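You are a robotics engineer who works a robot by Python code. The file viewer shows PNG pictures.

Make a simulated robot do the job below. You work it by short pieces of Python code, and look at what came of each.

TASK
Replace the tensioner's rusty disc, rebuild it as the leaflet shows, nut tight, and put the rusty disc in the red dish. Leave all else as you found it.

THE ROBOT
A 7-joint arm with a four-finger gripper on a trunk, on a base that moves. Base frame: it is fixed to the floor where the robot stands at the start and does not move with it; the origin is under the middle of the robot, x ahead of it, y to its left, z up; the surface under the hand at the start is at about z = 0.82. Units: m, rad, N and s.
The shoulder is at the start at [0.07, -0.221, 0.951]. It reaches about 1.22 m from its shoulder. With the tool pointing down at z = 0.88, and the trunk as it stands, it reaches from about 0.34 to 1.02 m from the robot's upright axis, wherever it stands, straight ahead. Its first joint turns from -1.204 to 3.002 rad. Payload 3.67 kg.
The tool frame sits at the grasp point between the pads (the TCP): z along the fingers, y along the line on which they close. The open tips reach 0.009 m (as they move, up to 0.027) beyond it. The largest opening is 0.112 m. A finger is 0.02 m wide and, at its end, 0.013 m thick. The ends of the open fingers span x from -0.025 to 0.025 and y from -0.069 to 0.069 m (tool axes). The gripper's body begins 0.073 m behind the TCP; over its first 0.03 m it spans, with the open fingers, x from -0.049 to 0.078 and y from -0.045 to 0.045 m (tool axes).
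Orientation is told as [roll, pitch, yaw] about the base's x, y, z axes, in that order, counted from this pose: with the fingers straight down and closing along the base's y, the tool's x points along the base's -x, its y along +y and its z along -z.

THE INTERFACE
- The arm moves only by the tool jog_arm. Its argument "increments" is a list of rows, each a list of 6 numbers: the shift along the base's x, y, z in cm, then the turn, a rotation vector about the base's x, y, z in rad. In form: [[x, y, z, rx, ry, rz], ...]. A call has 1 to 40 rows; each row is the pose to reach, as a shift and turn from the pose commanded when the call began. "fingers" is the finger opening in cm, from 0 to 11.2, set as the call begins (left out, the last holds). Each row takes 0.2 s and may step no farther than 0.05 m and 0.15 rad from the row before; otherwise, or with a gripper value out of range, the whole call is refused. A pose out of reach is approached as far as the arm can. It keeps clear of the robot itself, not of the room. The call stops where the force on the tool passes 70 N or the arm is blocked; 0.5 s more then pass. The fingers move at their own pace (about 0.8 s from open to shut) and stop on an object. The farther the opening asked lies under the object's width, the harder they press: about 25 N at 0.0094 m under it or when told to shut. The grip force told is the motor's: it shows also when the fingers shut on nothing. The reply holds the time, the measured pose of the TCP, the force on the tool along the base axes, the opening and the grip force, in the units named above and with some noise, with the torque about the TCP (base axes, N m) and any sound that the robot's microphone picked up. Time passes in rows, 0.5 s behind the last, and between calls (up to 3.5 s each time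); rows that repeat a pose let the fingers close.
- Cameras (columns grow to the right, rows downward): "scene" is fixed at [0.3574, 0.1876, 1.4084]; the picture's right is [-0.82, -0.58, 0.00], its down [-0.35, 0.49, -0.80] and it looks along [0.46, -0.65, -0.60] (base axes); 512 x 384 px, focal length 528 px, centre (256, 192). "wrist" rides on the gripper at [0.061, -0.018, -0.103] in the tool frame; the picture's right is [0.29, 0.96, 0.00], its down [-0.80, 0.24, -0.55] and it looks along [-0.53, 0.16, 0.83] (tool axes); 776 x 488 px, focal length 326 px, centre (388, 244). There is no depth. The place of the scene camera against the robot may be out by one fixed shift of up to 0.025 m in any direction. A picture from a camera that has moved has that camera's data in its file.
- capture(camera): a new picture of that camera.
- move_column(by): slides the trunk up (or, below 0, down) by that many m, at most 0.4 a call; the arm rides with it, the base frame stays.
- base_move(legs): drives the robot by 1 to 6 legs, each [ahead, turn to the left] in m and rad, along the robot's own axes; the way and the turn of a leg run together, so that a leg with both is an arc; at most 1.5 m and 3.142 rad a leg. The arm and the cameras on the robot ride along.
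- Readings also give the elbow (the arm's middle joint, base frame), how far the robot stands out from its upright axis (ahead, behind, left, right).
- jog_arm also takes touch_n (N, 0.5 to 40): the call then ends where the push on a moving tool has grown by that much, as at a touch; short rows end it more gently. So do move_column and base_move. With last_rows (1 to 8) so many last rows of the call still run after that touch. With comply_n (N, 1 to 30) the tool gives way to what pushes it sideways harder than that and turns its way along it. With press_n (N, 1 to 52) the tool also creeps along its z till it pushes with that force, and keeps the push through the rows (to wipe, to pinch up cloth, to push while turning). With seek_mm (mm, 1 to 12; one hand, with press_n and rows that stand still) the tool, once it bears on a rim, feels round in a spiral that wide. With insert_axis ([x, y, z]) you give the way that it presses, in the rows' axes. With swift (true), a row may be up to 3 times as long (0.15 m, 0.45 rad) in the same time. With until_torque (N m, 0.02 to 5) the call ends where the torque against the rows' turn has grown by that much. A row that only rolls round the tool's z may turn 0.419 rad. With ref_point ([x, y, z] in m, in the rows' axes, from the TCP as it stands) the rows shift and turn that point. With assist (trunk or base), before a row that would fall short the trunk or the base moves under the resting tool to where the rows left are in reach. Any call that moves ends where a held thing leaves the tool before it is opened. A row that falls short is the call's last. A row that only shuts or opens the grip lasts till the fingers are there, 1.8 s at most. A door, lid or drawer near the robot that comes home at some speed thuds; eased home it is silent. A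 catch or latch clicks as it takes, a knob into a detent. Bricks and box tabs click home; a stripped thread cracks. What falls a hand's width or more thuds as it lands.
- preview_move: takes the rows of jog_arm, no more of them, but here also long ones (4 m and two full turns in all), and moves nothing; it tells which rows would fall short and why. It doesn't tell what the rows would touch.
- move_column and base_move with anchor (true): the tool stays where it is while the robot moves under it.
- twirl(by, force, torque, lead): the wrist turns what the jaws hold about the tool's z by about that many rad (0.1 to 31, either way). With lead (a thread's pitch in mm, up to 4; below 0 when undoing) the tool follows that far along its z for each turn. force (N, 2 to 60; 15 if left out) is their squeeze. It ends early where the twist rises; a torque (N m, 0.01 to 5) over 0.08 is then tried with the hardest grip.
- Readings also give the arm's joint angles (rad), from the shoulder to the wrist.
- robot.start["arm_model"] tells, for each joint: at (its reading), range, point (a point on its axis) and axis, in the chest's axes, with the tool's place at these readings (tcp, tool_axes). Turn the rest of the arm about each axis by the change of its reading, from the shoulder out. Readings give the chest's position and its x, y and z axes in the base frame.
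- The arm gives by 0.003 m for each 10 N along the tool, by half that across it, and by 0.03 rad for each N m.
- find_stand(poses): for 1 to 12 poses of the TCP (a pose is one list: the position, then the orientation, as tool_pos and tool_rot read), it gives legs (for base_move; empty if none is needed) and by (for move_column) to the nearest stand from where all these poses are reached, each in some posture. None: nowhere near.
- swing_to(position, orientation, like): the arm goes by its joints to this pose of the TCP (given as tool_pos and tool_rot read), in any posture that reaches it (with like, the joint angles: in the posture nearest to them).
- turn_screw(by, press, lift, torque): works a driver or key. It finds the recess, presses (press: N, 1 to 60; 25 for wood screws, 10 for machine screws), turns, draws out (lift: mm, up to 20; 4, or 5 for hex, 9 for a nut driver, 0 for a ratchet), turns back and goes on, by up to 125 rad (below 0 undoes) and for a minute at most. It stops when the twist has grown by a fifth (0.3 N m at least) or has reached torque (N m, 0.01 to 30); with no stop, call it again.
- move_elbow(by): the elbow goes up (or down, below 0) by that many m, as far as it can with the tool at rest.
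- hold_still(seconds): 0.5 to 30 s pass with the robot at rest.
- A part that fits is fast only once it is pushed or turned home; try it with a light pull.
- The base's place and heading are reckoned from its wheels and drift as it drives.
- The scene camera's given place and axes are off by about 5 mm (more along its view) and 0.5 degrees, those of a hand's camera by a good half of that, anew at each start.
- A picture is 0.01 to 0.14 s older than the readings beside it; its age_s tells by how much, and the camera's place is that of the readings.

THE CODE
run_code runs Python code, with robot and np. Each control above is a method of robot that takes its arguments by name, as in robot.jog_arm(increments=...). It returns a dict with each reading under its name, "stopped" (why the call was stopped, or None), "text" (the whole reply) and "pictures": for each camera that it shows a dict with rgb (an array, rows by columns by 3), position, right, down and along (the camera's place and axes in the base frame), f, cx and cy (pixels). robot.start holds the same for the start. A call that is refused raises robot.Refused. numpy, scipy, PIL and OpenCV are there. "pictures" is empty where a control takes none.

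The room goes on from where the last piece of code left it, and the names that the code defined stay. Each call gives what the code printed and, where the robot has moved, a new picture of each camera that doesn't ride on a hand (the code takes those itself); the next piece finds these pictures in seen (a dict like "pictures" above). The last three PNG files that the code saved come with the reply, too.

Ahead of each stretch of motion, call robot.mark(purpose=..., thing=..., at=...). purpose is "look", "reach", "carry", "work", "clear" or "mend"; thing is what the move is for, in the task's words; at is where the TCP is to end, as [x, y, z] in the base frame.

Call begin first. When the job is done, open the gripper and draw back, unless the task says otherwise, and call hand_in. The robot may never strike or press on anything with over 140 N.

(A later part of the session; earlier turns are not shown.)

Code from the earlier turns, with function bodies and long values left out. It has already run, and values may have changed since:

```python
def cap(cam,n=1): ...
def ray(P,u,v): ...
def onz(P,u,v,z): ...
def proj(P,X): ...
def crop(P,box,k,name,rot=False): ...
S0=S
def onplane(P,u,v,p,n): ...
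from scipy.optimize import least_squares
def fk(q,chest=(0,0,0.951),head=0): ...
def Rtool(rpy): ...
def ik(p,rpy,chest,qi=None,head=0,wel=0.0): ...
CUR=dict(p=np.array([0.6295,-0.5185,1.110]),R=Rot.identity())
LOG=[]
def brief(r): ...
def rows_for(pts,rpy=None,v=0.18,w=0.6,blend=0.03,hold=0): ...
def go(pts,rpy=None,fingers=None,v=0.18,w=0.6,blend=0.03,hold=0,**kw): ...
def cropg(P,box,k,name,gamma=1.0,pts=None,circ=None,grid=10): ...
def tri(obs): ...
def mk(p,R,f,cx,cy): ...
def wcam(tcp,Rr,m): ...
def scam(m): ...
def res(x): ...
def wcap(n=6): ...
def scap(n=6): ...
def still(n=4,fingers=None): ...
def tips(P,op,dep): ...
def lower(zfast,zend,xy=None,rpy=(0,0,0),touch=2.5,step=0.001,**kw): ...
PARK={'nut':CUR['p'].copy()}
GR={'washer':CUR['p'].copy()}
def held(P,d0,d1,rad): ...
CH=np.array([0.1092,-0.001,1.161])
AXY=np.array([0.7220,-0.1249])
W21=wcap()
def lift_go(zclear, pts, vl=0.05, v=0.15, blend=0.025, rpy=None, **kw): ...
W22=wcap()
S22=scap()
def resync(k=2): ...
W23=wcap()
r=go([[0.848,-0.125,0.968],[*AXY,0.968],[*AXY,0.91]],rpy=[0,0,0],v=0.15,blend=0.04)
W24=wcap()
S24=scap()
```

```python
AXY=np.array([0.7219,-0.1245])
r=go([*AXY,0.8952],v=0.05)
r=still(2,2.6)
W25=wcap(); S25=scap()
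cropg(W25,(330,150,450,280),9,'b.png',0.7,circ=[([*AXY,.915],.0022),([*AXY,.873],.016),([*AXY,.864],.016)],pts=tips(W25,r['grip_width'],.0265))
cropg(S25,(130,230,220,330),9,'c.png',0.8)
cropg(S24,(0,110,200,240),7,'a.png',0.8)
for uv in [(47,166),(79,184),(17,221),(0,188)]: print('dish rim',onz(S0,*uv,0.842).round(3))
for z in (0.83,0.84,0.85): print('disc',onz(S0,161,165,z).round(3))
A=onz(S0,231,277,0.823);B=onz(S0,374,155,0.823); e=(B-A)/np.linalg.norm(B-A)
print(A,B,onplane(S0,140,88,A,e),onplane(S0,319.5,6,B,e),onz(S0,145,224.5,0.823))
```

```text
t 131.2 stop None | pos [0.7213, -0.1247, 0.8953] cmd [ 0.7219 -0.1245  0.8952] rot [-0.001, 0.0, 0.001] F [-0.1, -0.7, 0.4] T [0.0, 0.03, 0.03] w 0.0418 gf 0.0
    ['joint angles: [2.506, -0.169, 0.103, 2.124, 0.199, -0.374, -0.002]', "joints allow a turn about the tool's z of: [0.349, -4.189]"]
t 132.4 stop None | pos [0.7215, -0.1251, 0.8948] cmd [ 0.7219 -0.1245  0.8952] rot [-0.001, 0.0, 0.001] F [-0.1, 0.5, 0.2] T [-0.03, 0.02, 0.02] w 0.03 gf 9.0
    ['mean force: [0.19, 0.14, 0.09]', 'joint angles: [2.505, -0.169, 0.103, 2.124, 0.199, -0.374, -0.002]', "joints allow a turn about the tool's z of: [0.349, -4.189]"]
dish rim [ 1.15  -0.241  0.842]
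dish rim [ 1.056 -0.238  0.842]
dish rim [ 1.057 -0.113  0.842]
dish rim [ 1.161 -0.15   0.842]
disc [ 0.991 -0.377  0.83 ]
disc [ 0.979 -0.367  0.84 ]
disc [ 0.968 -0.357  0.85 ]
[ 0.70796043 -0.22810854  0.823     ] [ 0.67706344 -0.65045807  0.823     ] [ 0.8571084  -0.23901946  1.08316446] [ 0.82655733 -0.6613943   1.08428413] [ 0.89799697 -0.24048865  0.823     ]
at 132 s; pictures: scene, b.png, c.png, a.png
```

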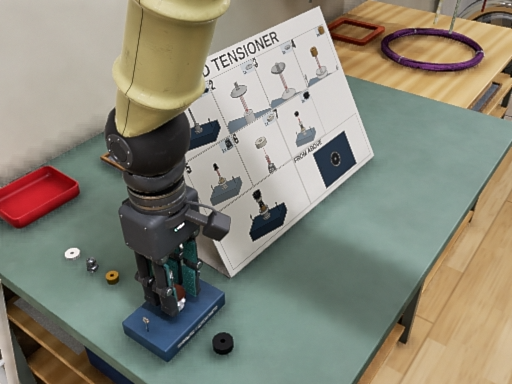

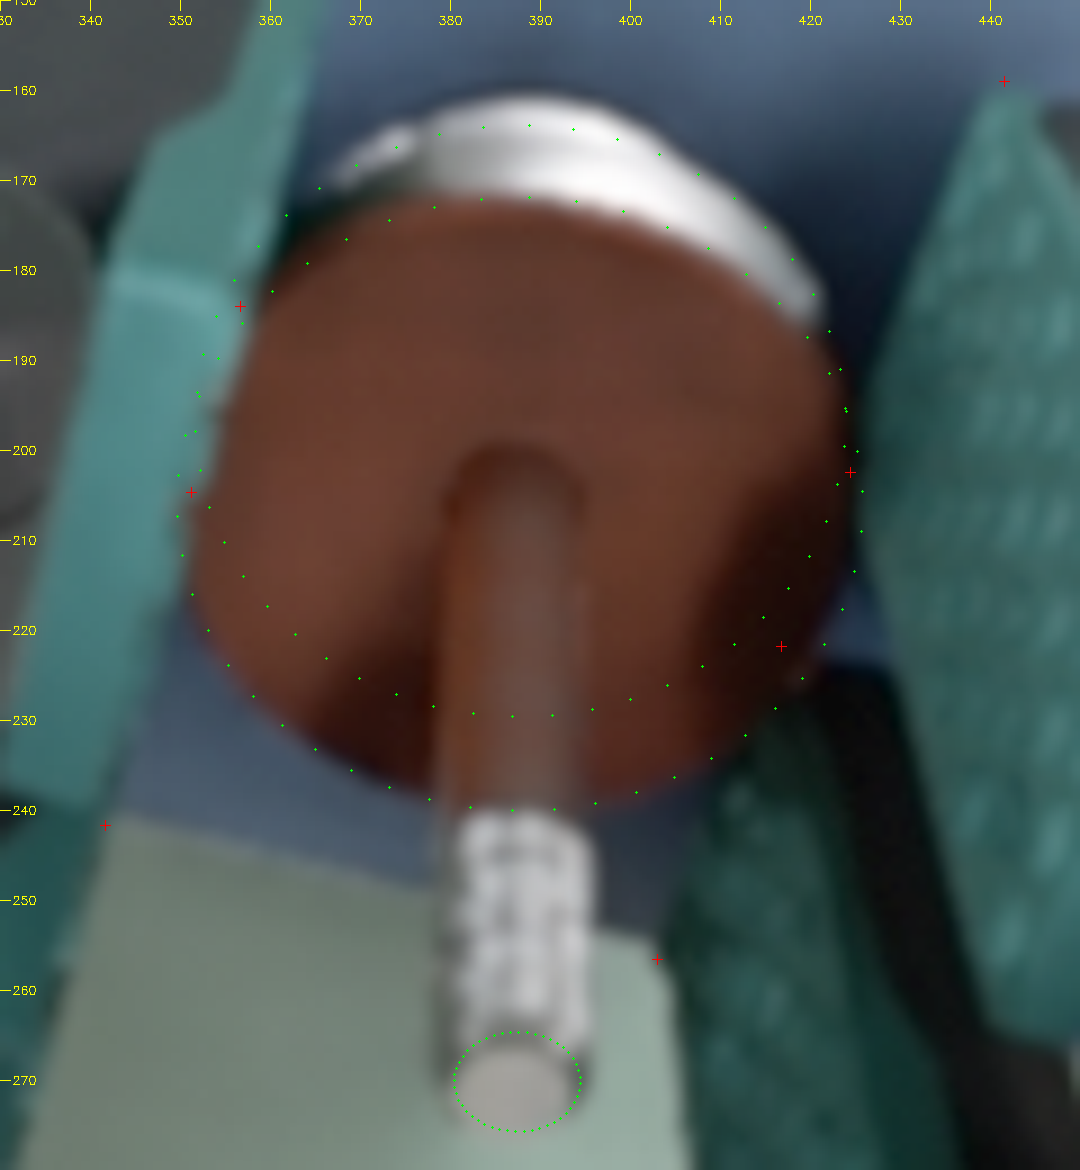

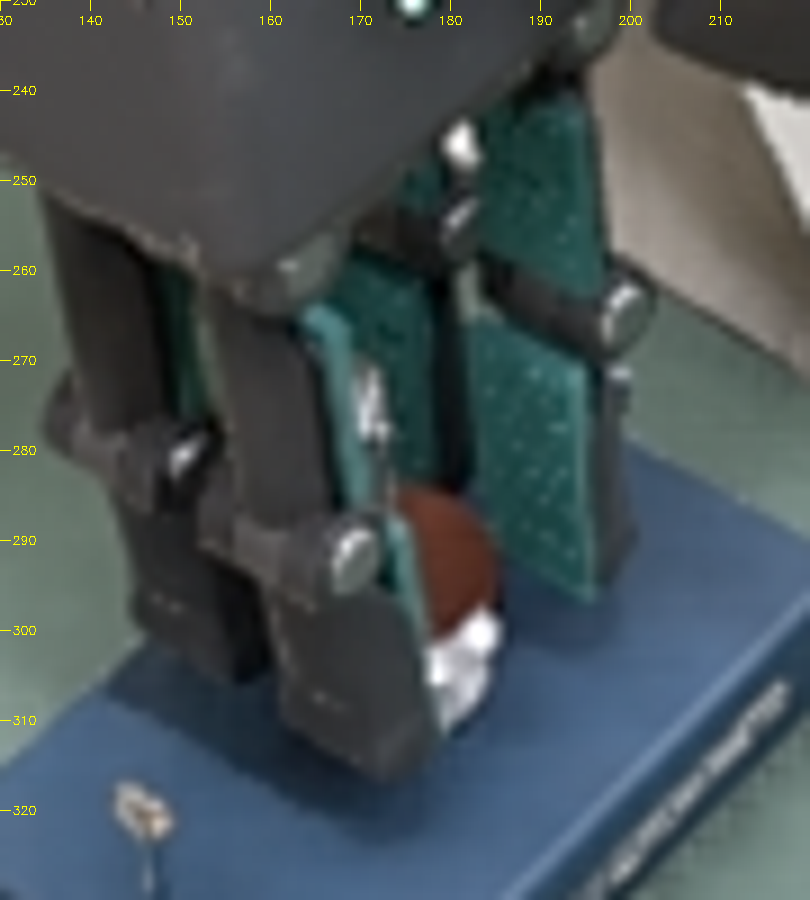

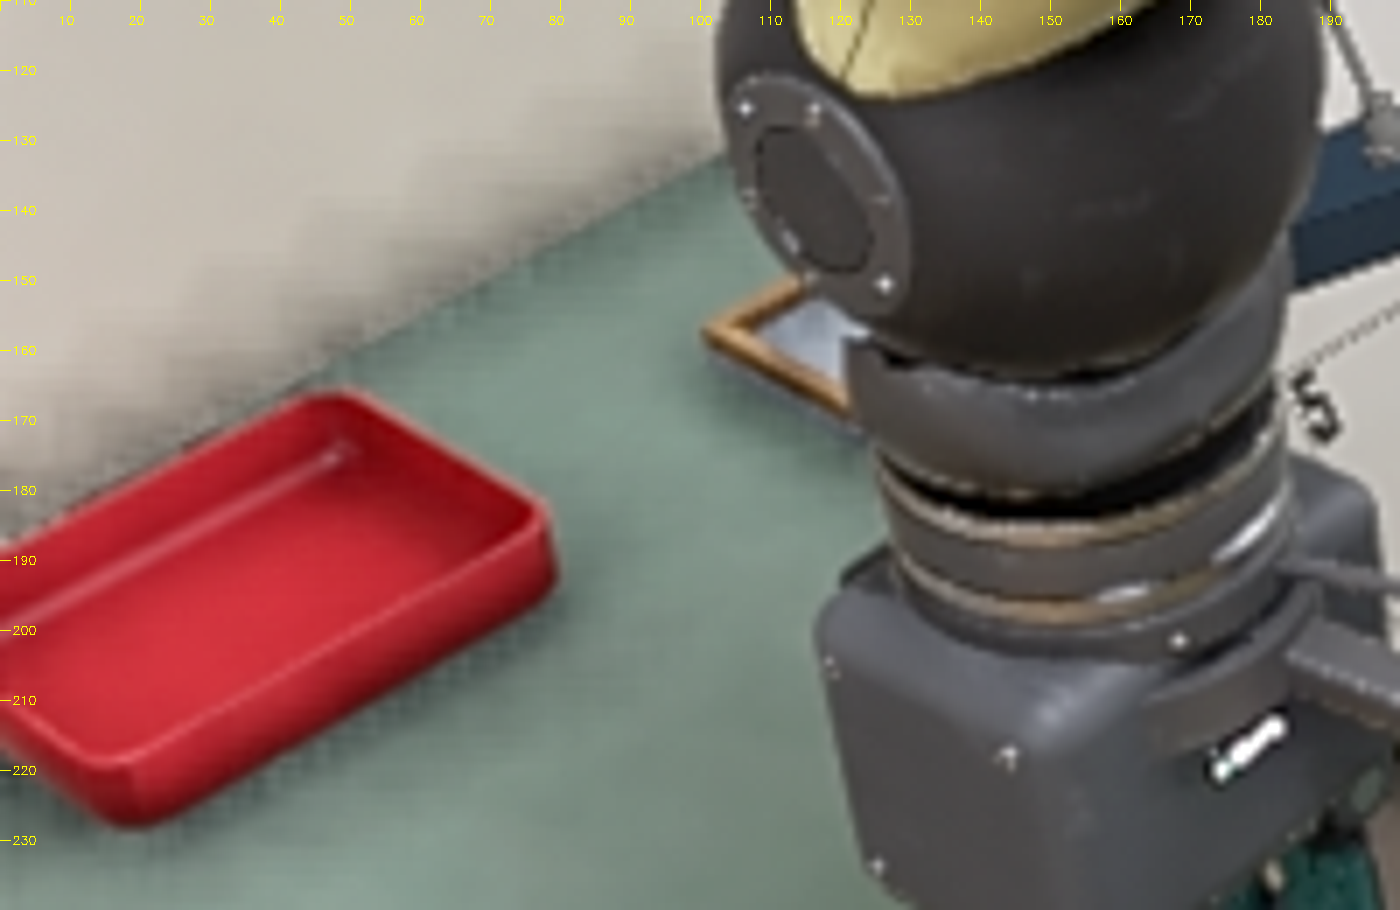

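```python
GR['disc']=CUR['p'].copy()
print('wall',onz(S0,50,160,0.822),onz(S0,100,133,0.822))
robot.mark(purpose='carry',thing="rusty disc",at=[1.10,-0.16,0.852])
r=lift_go(0.948,[[*AXY,0.97],[1.10,-0.16,0.965],[1.10,-0.16,0.895]],v=0.17,blend=0.04)
W26=wcap(); S26=scap()
cropg(W26,(0,0,776,488),2,'b.png',0.8,grid=50)
cropg(S26,(145,252,200,320),12,'a.png',1.0)
cropg(W26,(330,150,450,280),8,'c.png',0.7,circ=held(W26,.0222,.0222,.016)+held(W26,.025,.025,.0032))
```

```text
wall [ 1.19118082 -0.2734202   0.822     ] [ 1.1896453  -0.39955269  0.822     ]
t 137.5 stop None | pos [1.0997, -0.1604, 0.8939] cmd [ 1.1   -0.16   0.895] rot [0.001, 0.0, 0.001] F [-0.7, 0.0, 0.5] T [-0.01, 0.01, 0.02] w 0.0303 gf 9.3
    ['joint angles: [1.977, -0.101, -0.056, 0.949, 0.105, -1.031, 0.017]', "joints allow a turn about the tool's z of: [3.142, -3.491]"]
at 137 s; pictures: scene, b.png, a.png, c.png
```

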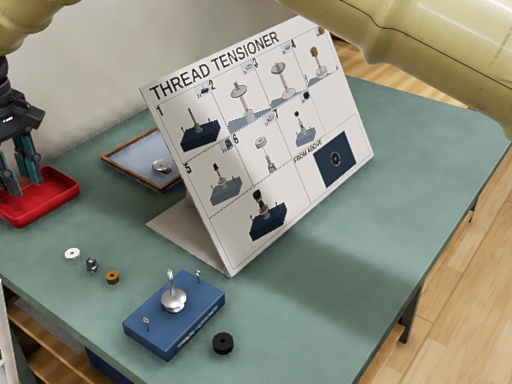

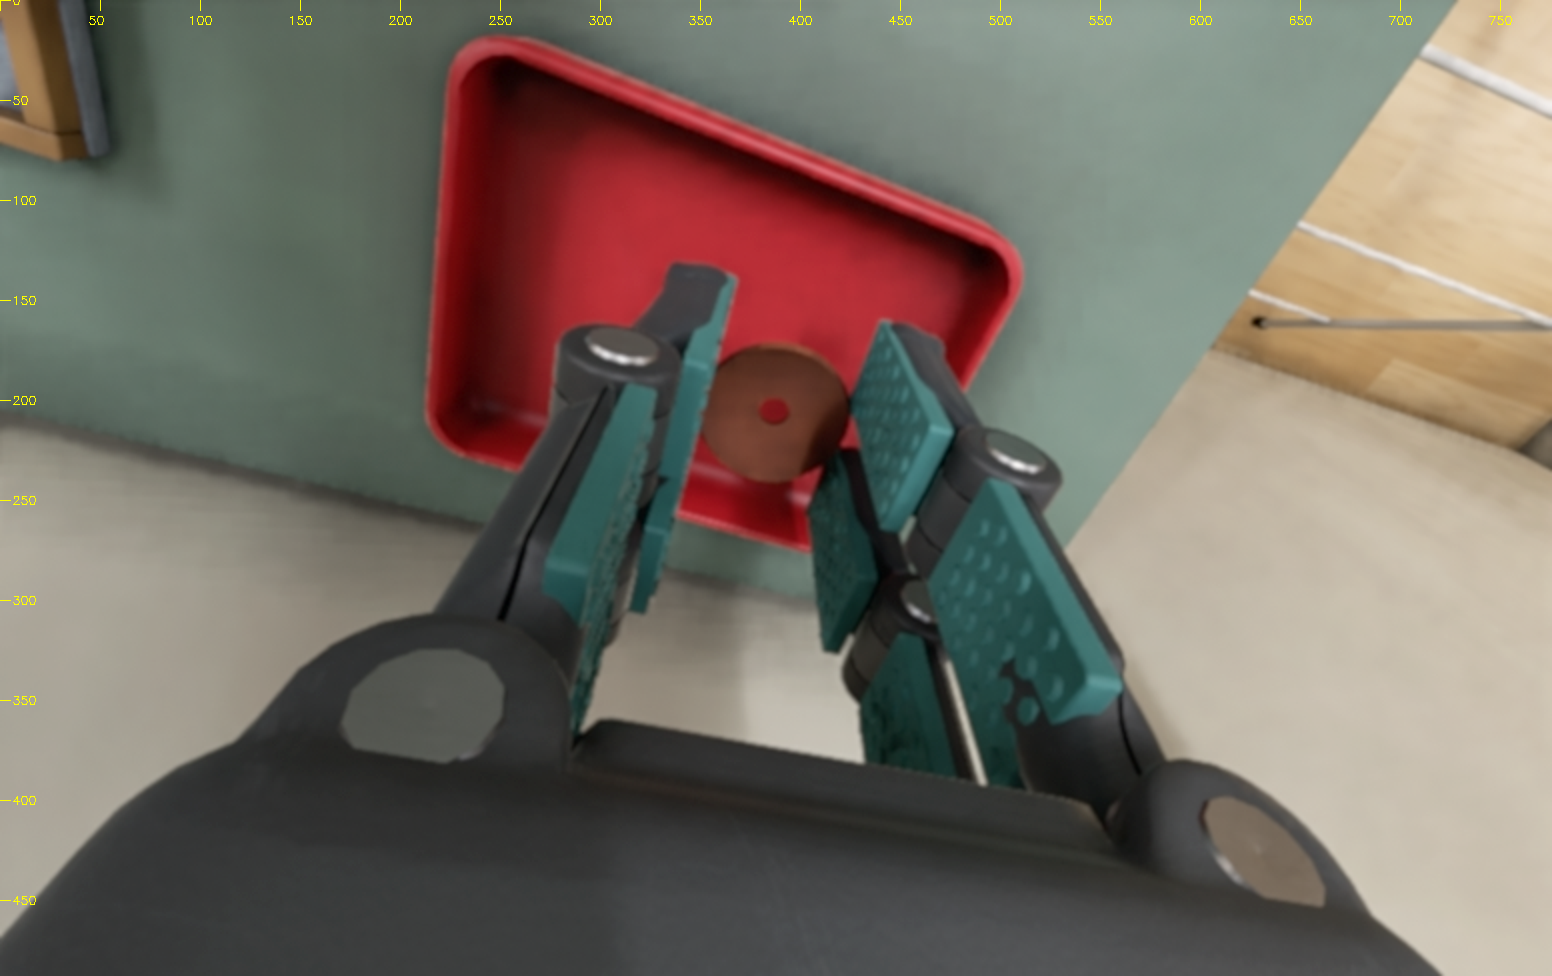

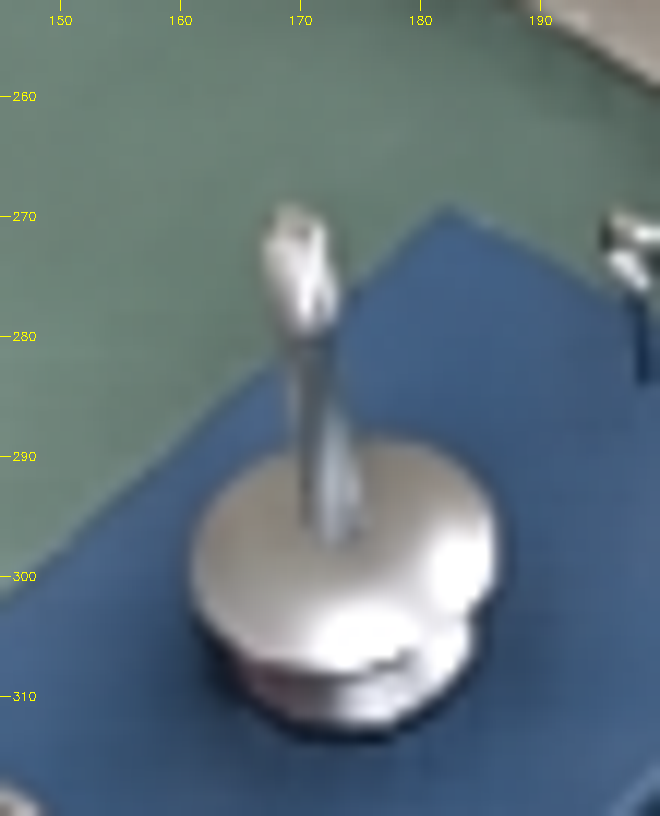

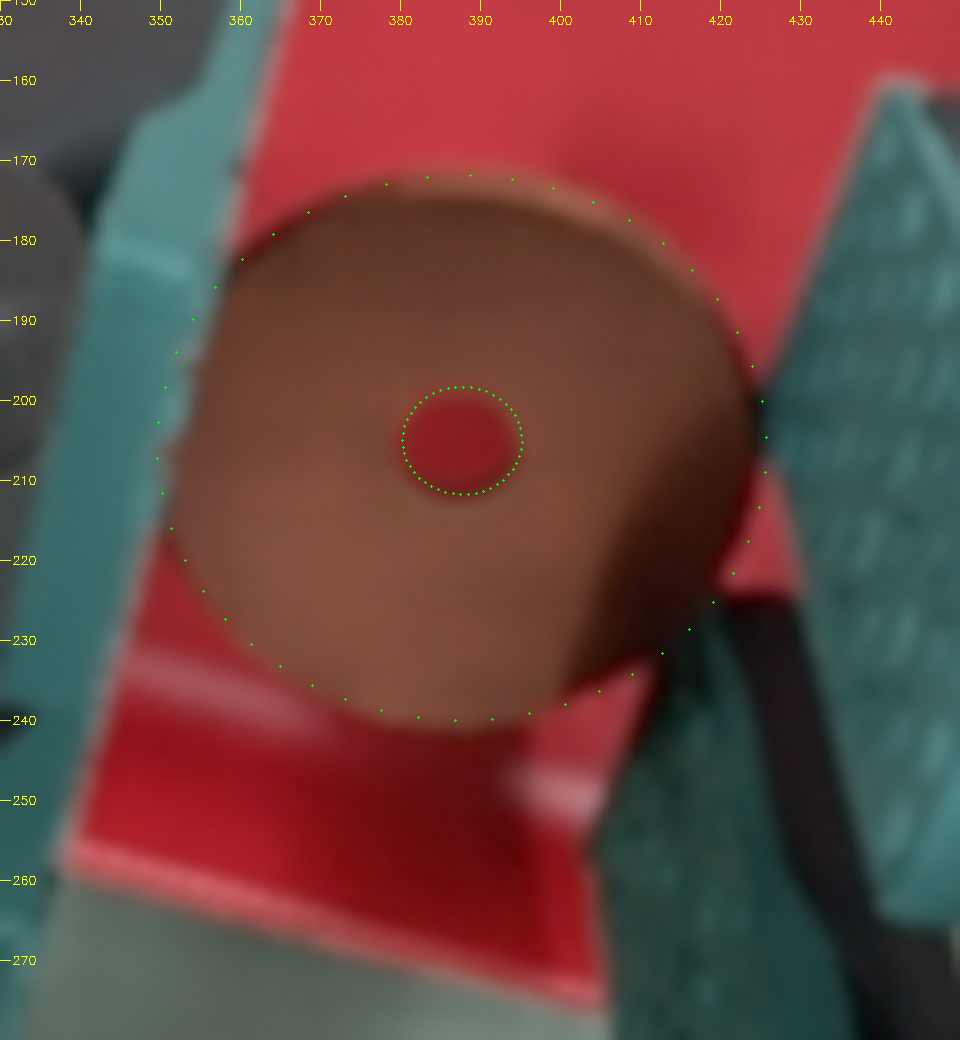

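```python
print([onz(W26,*uv,0.842).round(3) for uv in [(490,180),(218,120),(380,70),(370,265)]])
r=lower(0.857,0.846,xy=[1.102,-0.168],touch=2)
assert r['stopped']
robot.mark(purpose='clear',thing="rusty disc",at=[1.102,-0.168,0.92])
r=still(1,4.4); resync()
W27=wcap()
cropg(W27,(200,40,600,320),3,'b.png',0.8,grid=50)
LT0=np.array([0.857,-0.239,1.083]);LT1=np.array([0.8266,-0.661,1.084])
def clear_(q,ch):
    x,R,pts=fk(q,ch); L=np.linspace(LT0,LT1,100); F=np.linspace(pts[3],pts[5],100)
    return np.linalg.norm(L[:,None]-F[None],axis=2).min()
for dz in (0,0.1):
    q=np.array(r['joint angles'])
    for p in [(1.1,-0.168,0.95),(1.05,-0.26,0.95),(0.985,-0.372,0.95),(0.985,-0.372,0.9),(0.985,-0.372,0.855),(0.985,-0.25,0.96),(0.95,-0.15,0.96),(0.88,-0.125,0.96)]:
        q,err,pts=ik(np.array(p),[0,0,0],CH+[0,0,dz],q); print(dz,p,round(err,4),pts[3].round(2),round(clear_(q,CH+[0,0,dz]),3))
```

```text
[array([ 1.086, -0.111,  0.842]), array([ 1.094, -0.242,  0.842]), array([ 1.054, -0.177,  0.842]), array([ 1.154, -0.155,  0.842])]
t 141.2 stop stopped in row 16: the force on the tool changed by as much as was asked; the commanded pose now lies on the row's line, as far along as the tool got | pos [1.1024, -0.1672, 0.8512] cmd [ 1.102  -0.168   0.8512] rot [0.001, 0.0, 0.001] F [-0.5, 0.3, 1.2] T [0.04, -0.03, -0.01] w 0.0303 gf 8.7
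    ['joint angles: [1.918, -0.091, -0.058, 0.922, 0.101, -0.998, 0.012]', "joints allow a turn about the tool's z of: [3.316, -3.316]", "stopped in row 16: the force on the tool changed by as much as was asked; the commanded pose now lies on the row's line, as far along as the tool got"]
t 141.8 stop None | pos [1.102, -0.1667, 0.8507] cmd [ 1.102  -0.168   0.8512] rot [0.001, 0.0, 0.001] F [-0.6, -0.1, -0.3] T [0.02, -0.02, -0.08] w 0.0442 gf 0.0
    ['mean force: [0.09, -0.13, 0.52]', 'joint angles: [1.918, -0.093, -0.058, 0.923, 0.101, -0.997, 0.012]', "joints allow a turn about the tool's z of: [3.316, -3.316]"]
resync [ 0.0006  0.      0.0001 -0.0005]
0 (1.1, -0.168, 0.95) 0.0 [ 0.66 -0.18  1.36] 0.19
0 (1.05, -0.26, 0.95) 0.0 [ 0.64 -0.23  1.41] 0.174
0 (0.985, -0.372, 0.95) 0.0 [ 0.6  -0.29  1.45] 0.152
0 (0.985, -0.372, 0.9) 0.0 [ 0.62 -0.3   1.43] 0.117
0 (0.985, -0.372, 0.855) 0.0 [ 0.64 -0.3   1.4 ] 0.088
0 (0.985, -0.25, 0.96) 0.0 [ 0.6  -0.22  1.47] 0.156
0 (0.95, -0.15, 0.96) 0.0 [ 0.58 -0.16  1.49] 0.162
0 (0.88, -0.125, 0.96) 0.0 [ 0.54 -0.14  1.52] 0.152
0.1 (1.1, -0.168, 0.95) 0.0 [ 0.68 -0.18  1.4 ] 0.206
0.1 (1.05, -0.26, 0.95) 0.0 [ 0.66 -0.23  1.46] 0.186
0.1 (0.985, -0.372, 0.95) 0.0 [ 0.64 -0.3   1.5 ] 0.158
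0.1 (0.985, -0.372, 0.9) 0.0 [ 0.65 -0.3   1.46] 0.125
0.1 (0.985, -0.372, 0.855) 0.0 [ 0.67 -0.3   1.43] 0.097
0.1 (0.985, -0.25, 0.96) 0.0 [ 0.64 -0.22  1.51] 0.16
0.1 (0.95, -0.15, 0.96) 0.0 [ 0.62 -0.16  1.53] 0.162
0.1 (0.88, -0.125, 0.96) 0.0 [ 0.59 -0.14  1.57] 0.152
at 142 s; pictures: scene, b.png
```

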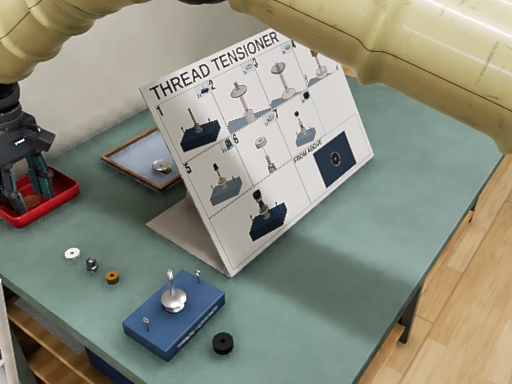

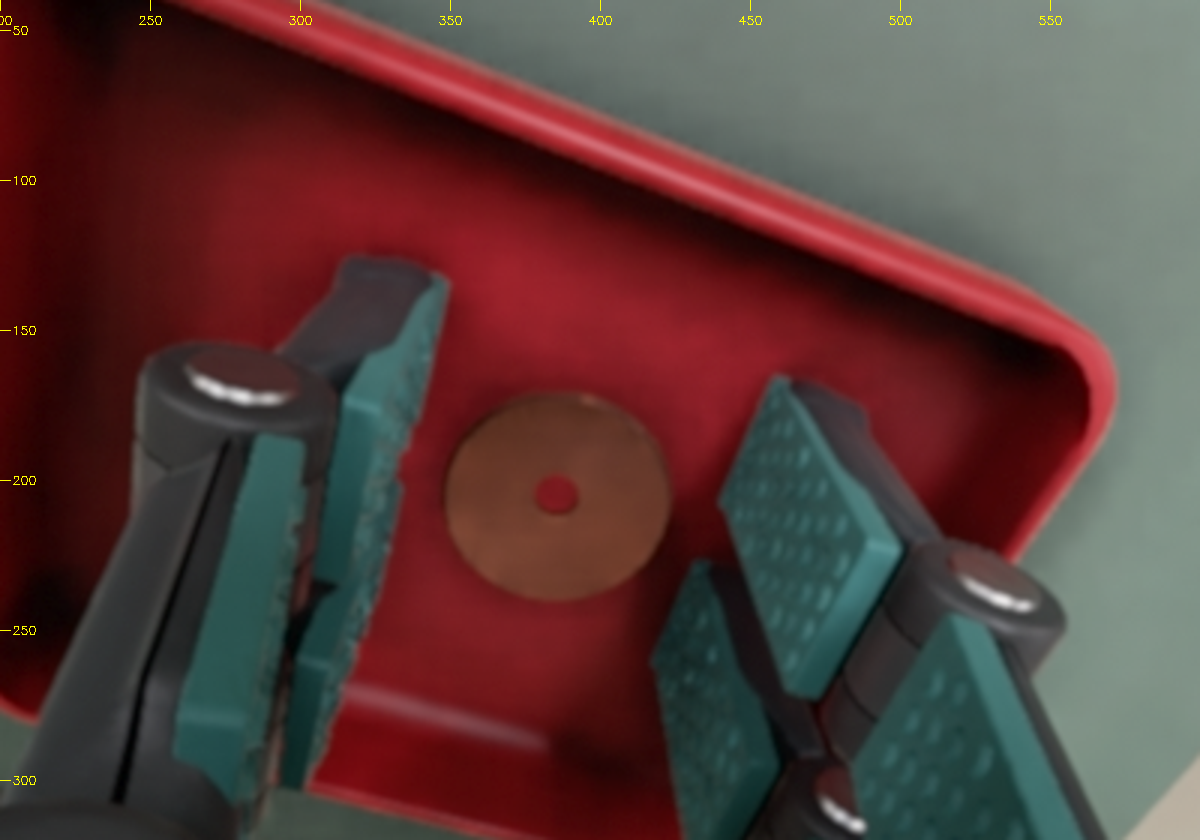

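```python
robot.mark(purpose='reach',thing="new disc",at=[0.985,-0.372,0.86])
r=go([[1.10,-0.168,0.95],[0.985,-0.372,0.945]],v=0.15,blend=0.05)
print(r['elbow'])
W28=wcap(); S28=scap()
cropg(W28,(0,0,776,488),2,'b.png',0.8,grid=50)
cropg(W28,(330,90,450,220),8,'c.png',0.8)
cropg(S0,(140,150,185,185),24,'a.png',1.0)
```

```text
t 144.8 stop None | pos [0.9841, -0.3725, 0.9455] cmd [ 0.985 -0.372  0.945] rot [0.002, 0.0, 0.002] F [0.3, 0.3, 0.5] T [0.04, 0.0, 0.04] w 0.0442 gf 0.0
    ['joint angles: [2.244, 0.136, -0.127, 1.381, 0.023, -0.857, -0.199]', "joints allow a turn about the tool's z of: [3.665, -3.491]"]
[0.6049, -0.2963, 1.4513]
at 145 s; pictures: scene, b.png, c.png, a.png
```

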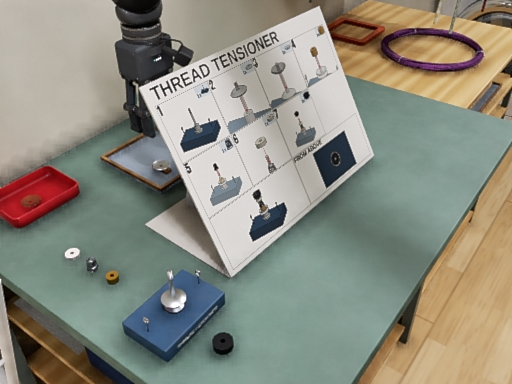

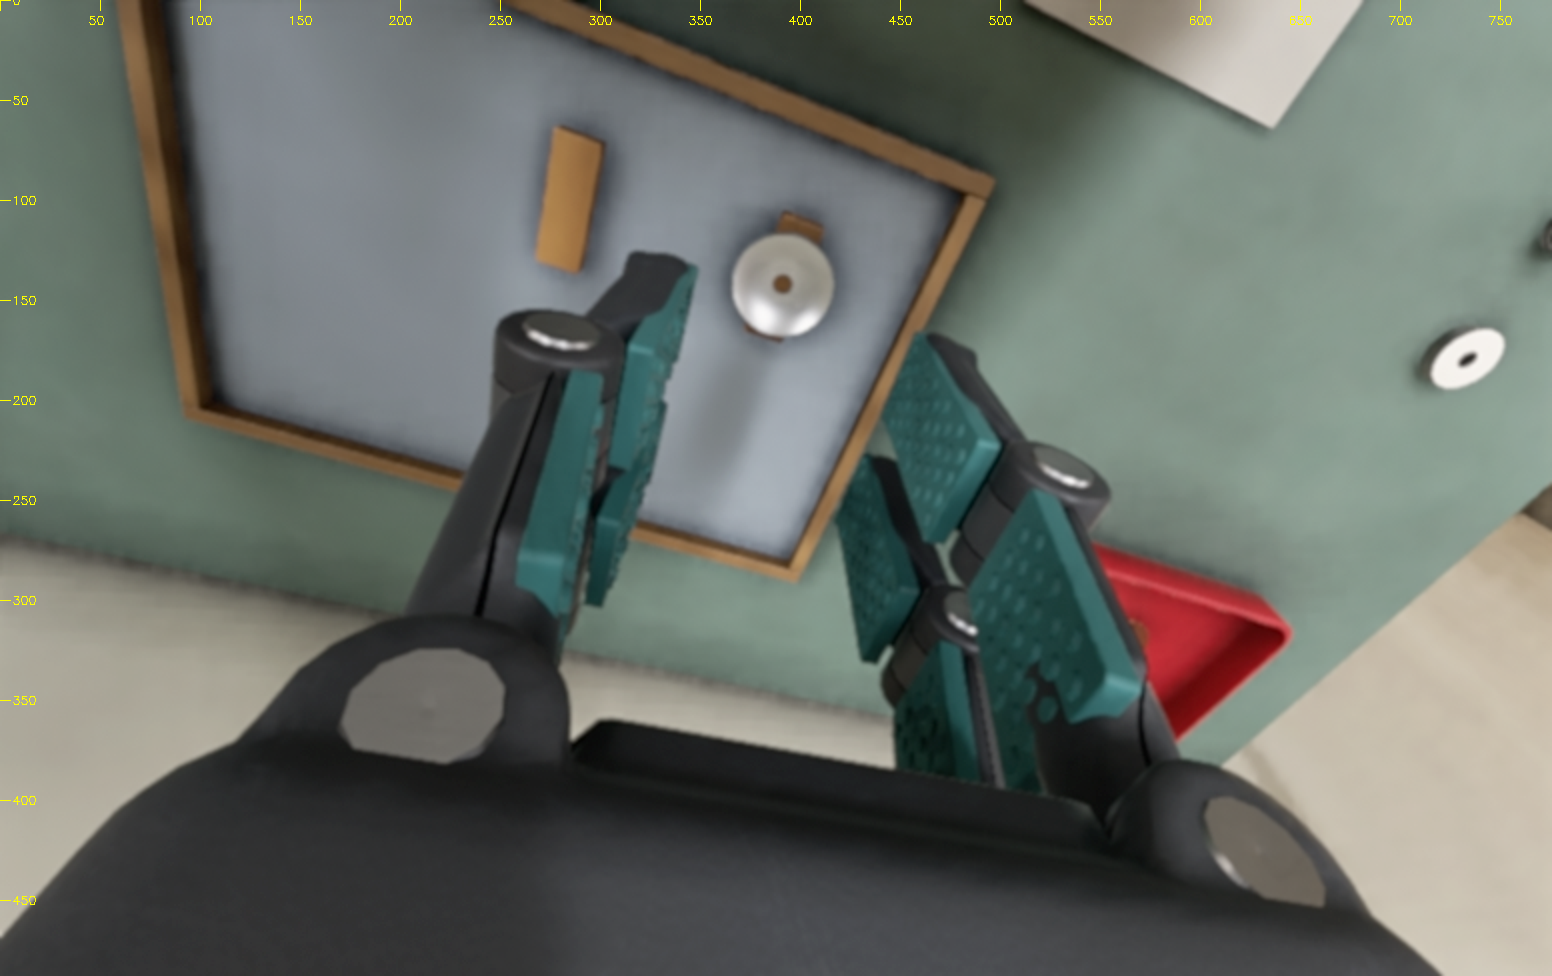

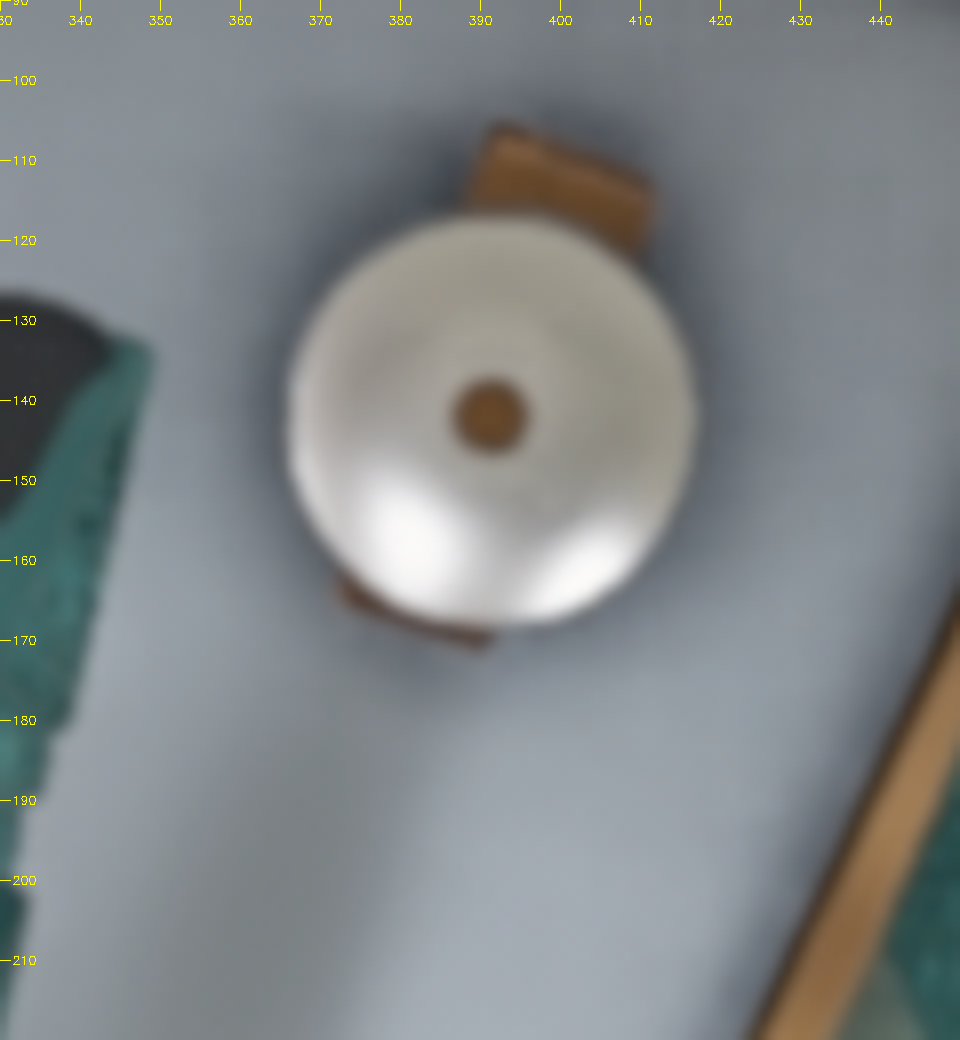

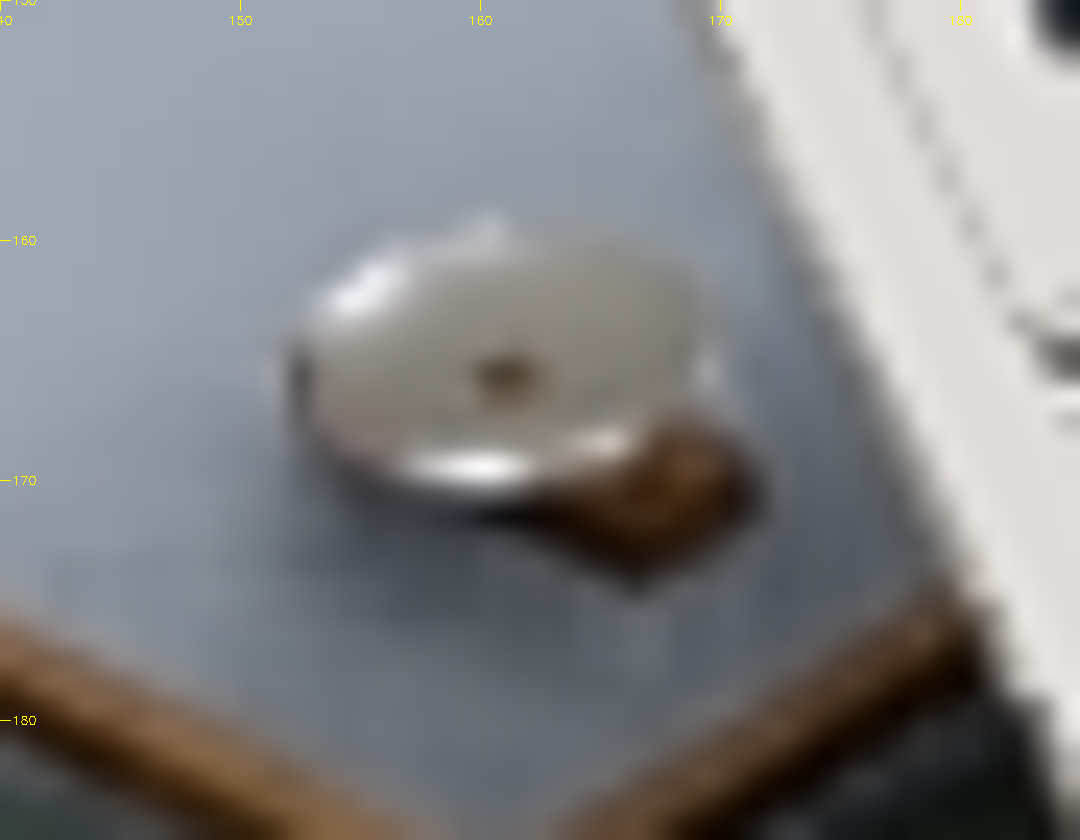

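```python
print(tri([(W28,391.4,142.1),(S0,161.1,165.6)]))
from scipy.ndimage import map_coordinates, gaussian_filter
def edges(P,c,rad,span=0.002,angs=None,sign=0):
    g=gaussian_filter(P['rgb'].astype(float),(0.5,0.5,0)); out=[]
    for a in (np.linspace(0,2*np.pi,60,endpoint=False) if angs is None else angs):
        rs=np.linspace(rad-span,rad+span,61); X=np.array(c)+rs[:,None]*[np.cos(a),np.sin(a),0]; uv=proj(P,X)
        v=np.stack([map_coordinates(g[...,k],[uv[:,1]-.5,uv[:,0]-.5],order=3) for k in range(3)],1)
        d=np.gradient(v,axis=0); d=np.linalg.norm(d,axis=1) if sign==0 else sign*d.sum(1)
        i=np.argmax(d)
        if 1<i<59: out.append(uv[i])
    return np.array(out)
def fitc(P,E,z):
    X=np.array([onz(P,*uv,z) for uv in E])[:,:2]
    s=least_squares(lambda p:(np.linalg.norm(X-p[:2],axis=1)-p[2])*1000,[*X.mean(0),.01],loss='cauchy',f_scale=0.15,x_scale=.001)
    return s.x.round(5),round(float(np.median(abs(s.fun))),2)
c=onz(W28,391.4,143.3,0.837); E=edges(W28,c,.0162,sign=-1)
for z in (0.833,0.835,0.837,0.839): print(z,fitc(W28,E,z))
E2=edges(W24,[*AXY,.873],.016); print('rusty ref',fitc(W24,E2,0.873))
print('strip',tri([(W28,412.3,113),(S0,166.5,172.3)]), 'tray corner',tri([(W28,498,89),(S0,161,188.5)]),tri([(W28,398,291),(S0,100.5,157)]))
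print([onz(W28,*uv,0.832).round(4) for uv in [(391.5,105),(412.3,113),(391,171.5),(371.5,165)]])
```

```text
(array([ 0.9826, -0.3704,  0.8356]), [array([0.1, 0.4]), array([0.1, 0. ])])
0.833 (array([ 0.98412, -0.37002,  0.01647]), 0.05)
0.835 (array([ 0.98355, -0.37021,  0.01632]), 0.05)
0.837 (array([ 0.98298, -0.37039,  0.01616]), 0.05)
0.839 (array([ 0.98242, -0.37058,  0.01601]), 0.05)
rusty ref (array([ 0.72165, -0.1243 ,  0.01621]), 0.14)
strip (array([ 0.9625, -0.363 ,  0.8326]), [array([0.1, 0.2]), array([ 0., -0.])]) tray corner (array([ 0.9349, -0.319 ,  0.8338]), [array([-0.1, -0.4]), array([-0.1, -0. ])]) (array([ 1.1043, -0.3279,  0.8326]), [array([-0. , -0.4]), array([-0.2, -0.1])])
[array([ 0.9617, -0.3767,  0.832 ]), array([ 0.9625, -0.363 ,  0.832 ]), array([ 1.0026, -0.3647,  0.832 ]), array([ 1.002 , -0.3787,  0.832 ])]
at 145 s; pictures: none, as the robot has not moved
```

```python
r=go([0.983,-0.3704,0.859],v=0.08)
print(r['elbow'],clear_(np.array(r['joint angles']),CH))
W29=wcap(); S29=scap()
E=edges(W29,[0.983,-0.3704,.837],.0162,sign=-1)
for z in (0.835,0.837,0.839): print(z,fitc(W29,E,z))
cropg(W29,(330,140,450,270),8,'c.png',0.8,circ=held(W29,.0222,.0222,.016)+held(W29,.025,.025,.0032))
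cropg(S29,(100,0,260,200),6,'a.png',0.8)
```

```text
t 146.8 stop None | pos [0.9842, -0.3697, 0.86] cmd [ 0.983  -0.3704  0.859 ] rot [0.0, 0.001, 0.002] F [0.2, -0.4, -1.0] T [0.0, -0.02, -0.01] w 0.0442 gf 0.0
    ['joint angles: [2.135, 0.145, -0.112, 1.37, 0.024, -0.759, -0.199]', "joints allow a turn about the tool's z of: [3.84, -3.491]"]
[0.6323, -0.2995, 1.405] 0.09013087355893787
0.835 (array([ 0.98218, -0.37038,  0.01632]), 0.05)
0.837 (array([ 0.98121, -0.37066,  0.01606]), 0.05)
0.839 (array([ 0.98024, -0.37095,  0.0158 ]), 0.05)
at 147 s; pictures: scene, c.png, a.png
```

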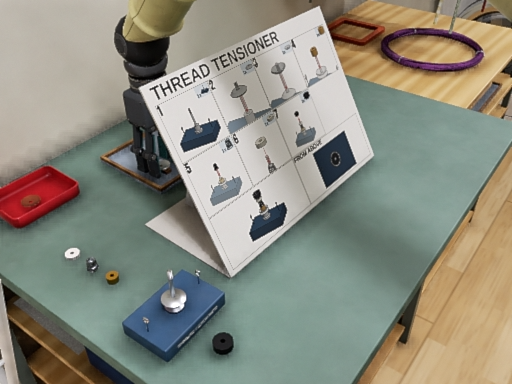

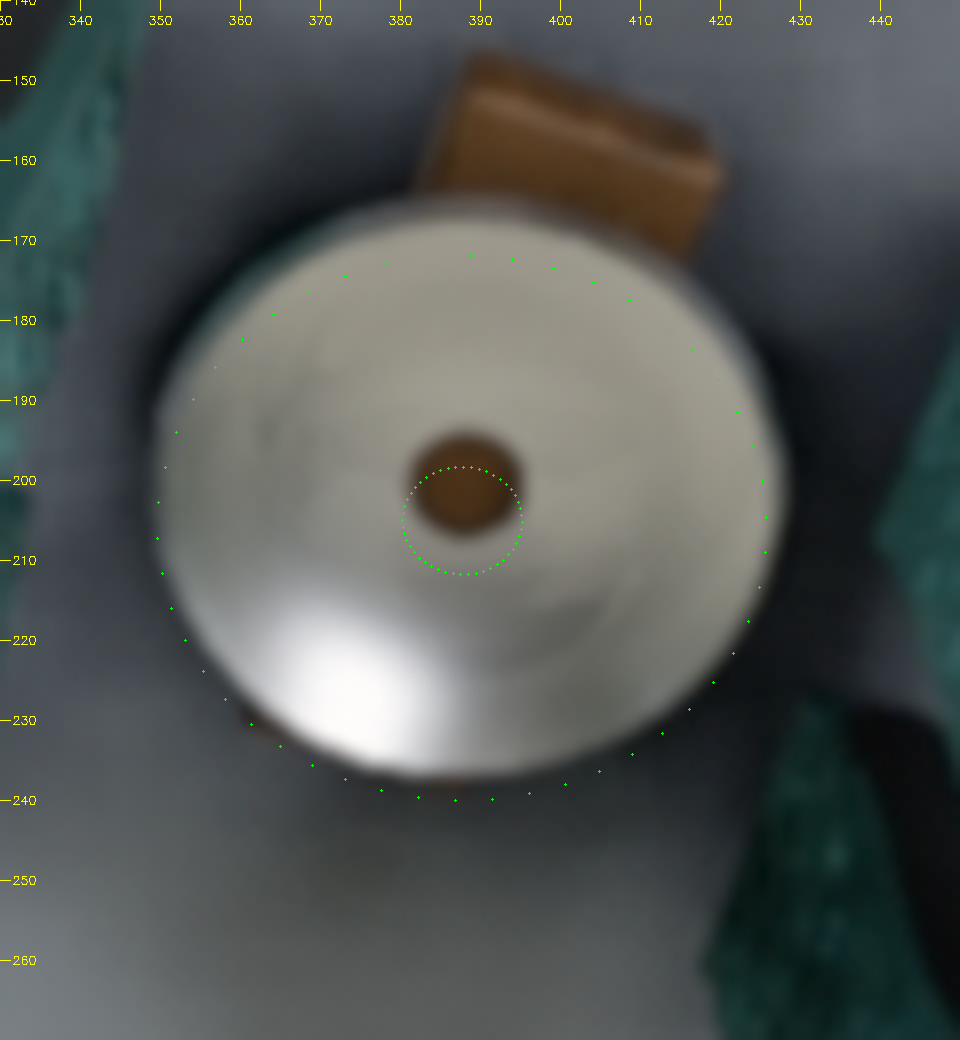

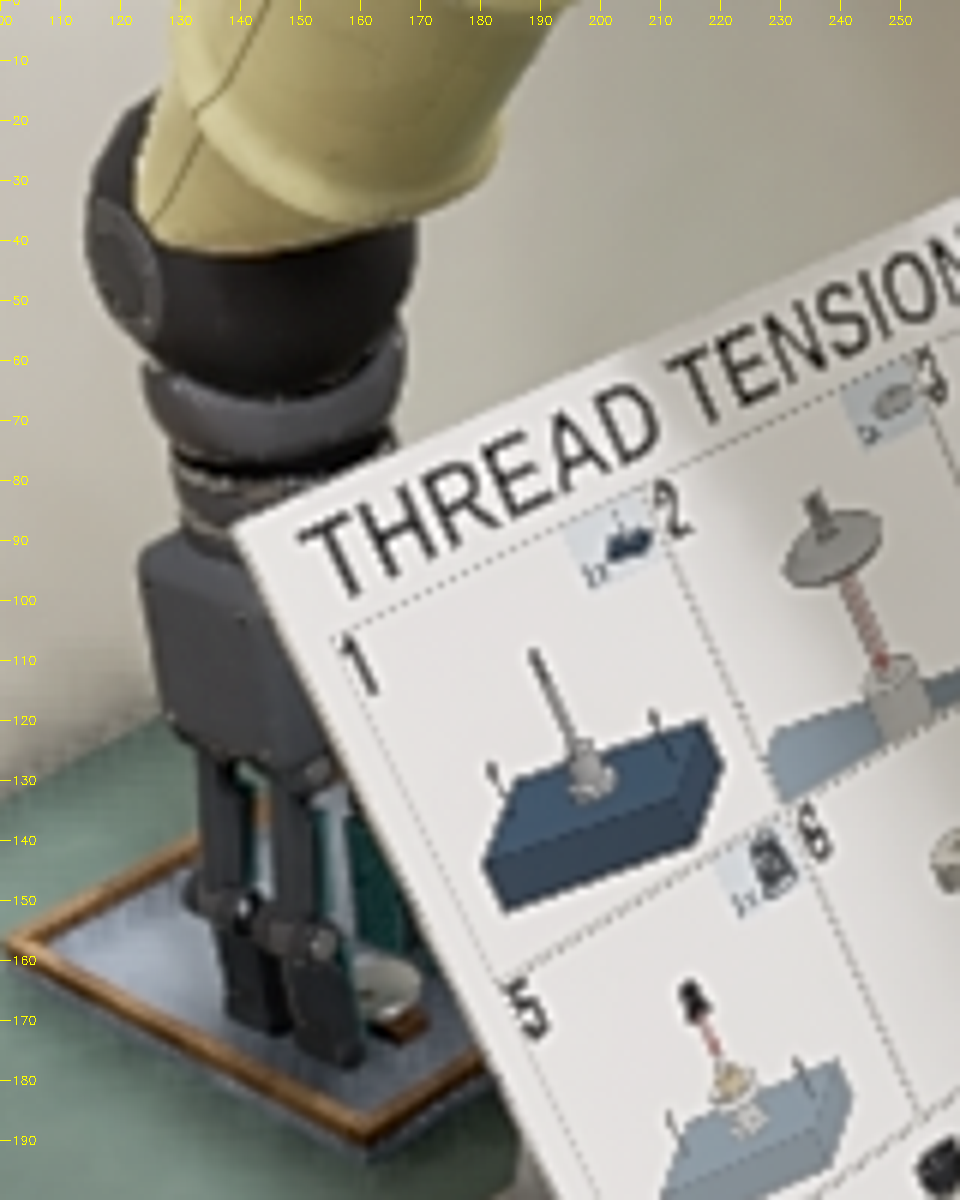

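```python
r=go([0.9814,-0.3706,0.8586],fingers=2.6,hold=3)
W30=wcap()
cropg(W30,(330,140,450,270),8,'c.png',0.8,circ=held(W30,.0222,.0222,.016)+held(W30,.025,.025,.0032))
```

```text
t 147.7 stop None | pos [0.9818, -0.3688, 0.8585] cmd [ 0.9814 -0.3706  0.8586] rot [-0.003, -0.002, 0.002] F [0.8, -0.2, 0.1] T [0.03, 0.01, -0.03] w 0.0308 gf 8.7
    ['mean force: [-0.03, -0.19, -0.04]', 'joint angles: [2.138, 0.141, -0.112, 1.379, 0.024, -0.75, -0.197]', "joints allow a turn about the tool's z of: [3.84, -3.491]"]
at 148 s; pictures: scene, c.png
```

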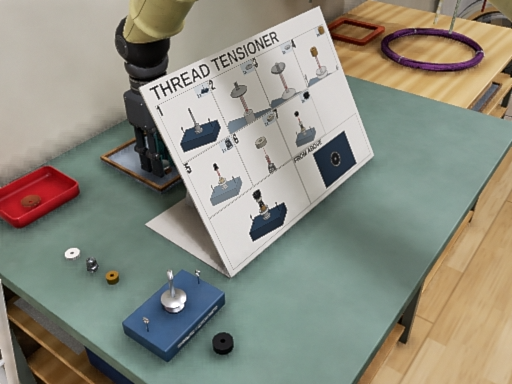

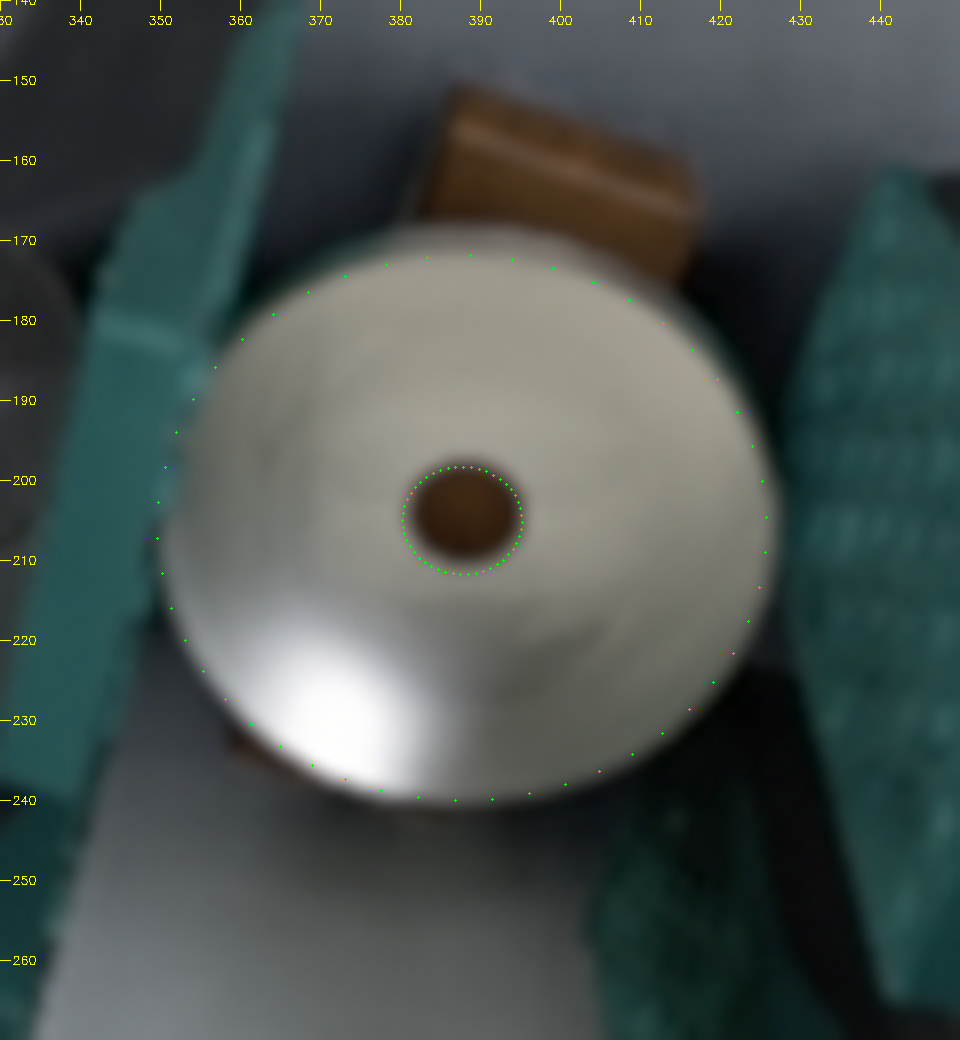

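```python
robot.mark(purpose='carry',thing="new disc",at=[0.7219,-0.1245,0.8952])
r=go([[0.9814,-0.3706,0.96],[0.9814,-0.125,0.965],[*AXY,0.968],[*AXY,0.9455]],v=0.16,blend=0.06)
W31=wcap(); S31=scap()
cropg(W31,(330,140,450,270),8,'c.png',0.8,circ=held(W31,.0222,.0222,.016)+held(W31,.025,.025,.0032)+[([*AXY,.915],.0022)])
cropg(W31,(200,20,600,300),4,'a.png',0.7)
cropg(S31,(130,230,220,330),9,'b.png',0.8)
```

```text
t 152.5 stop None | pos [0.7218, -0.1246, 0.9458] cmd [ 0.7219 -0.1245  0.9455] rot [-0.003, -0.002, 0.002] F [-0.1, 0.1, 0.4] T [-0.02, 0.01, -0.01] w 0.0308 gf 8.6
    ['joint angles: [2.601, -0.166, 0.106, 2.129, 0.185, -0.459, 0.012]', "joints allow a turn about the tool's z of: [0.349, -4.189]"]
at 152 s; pictures: scene, c.png, a.png, b.png
```

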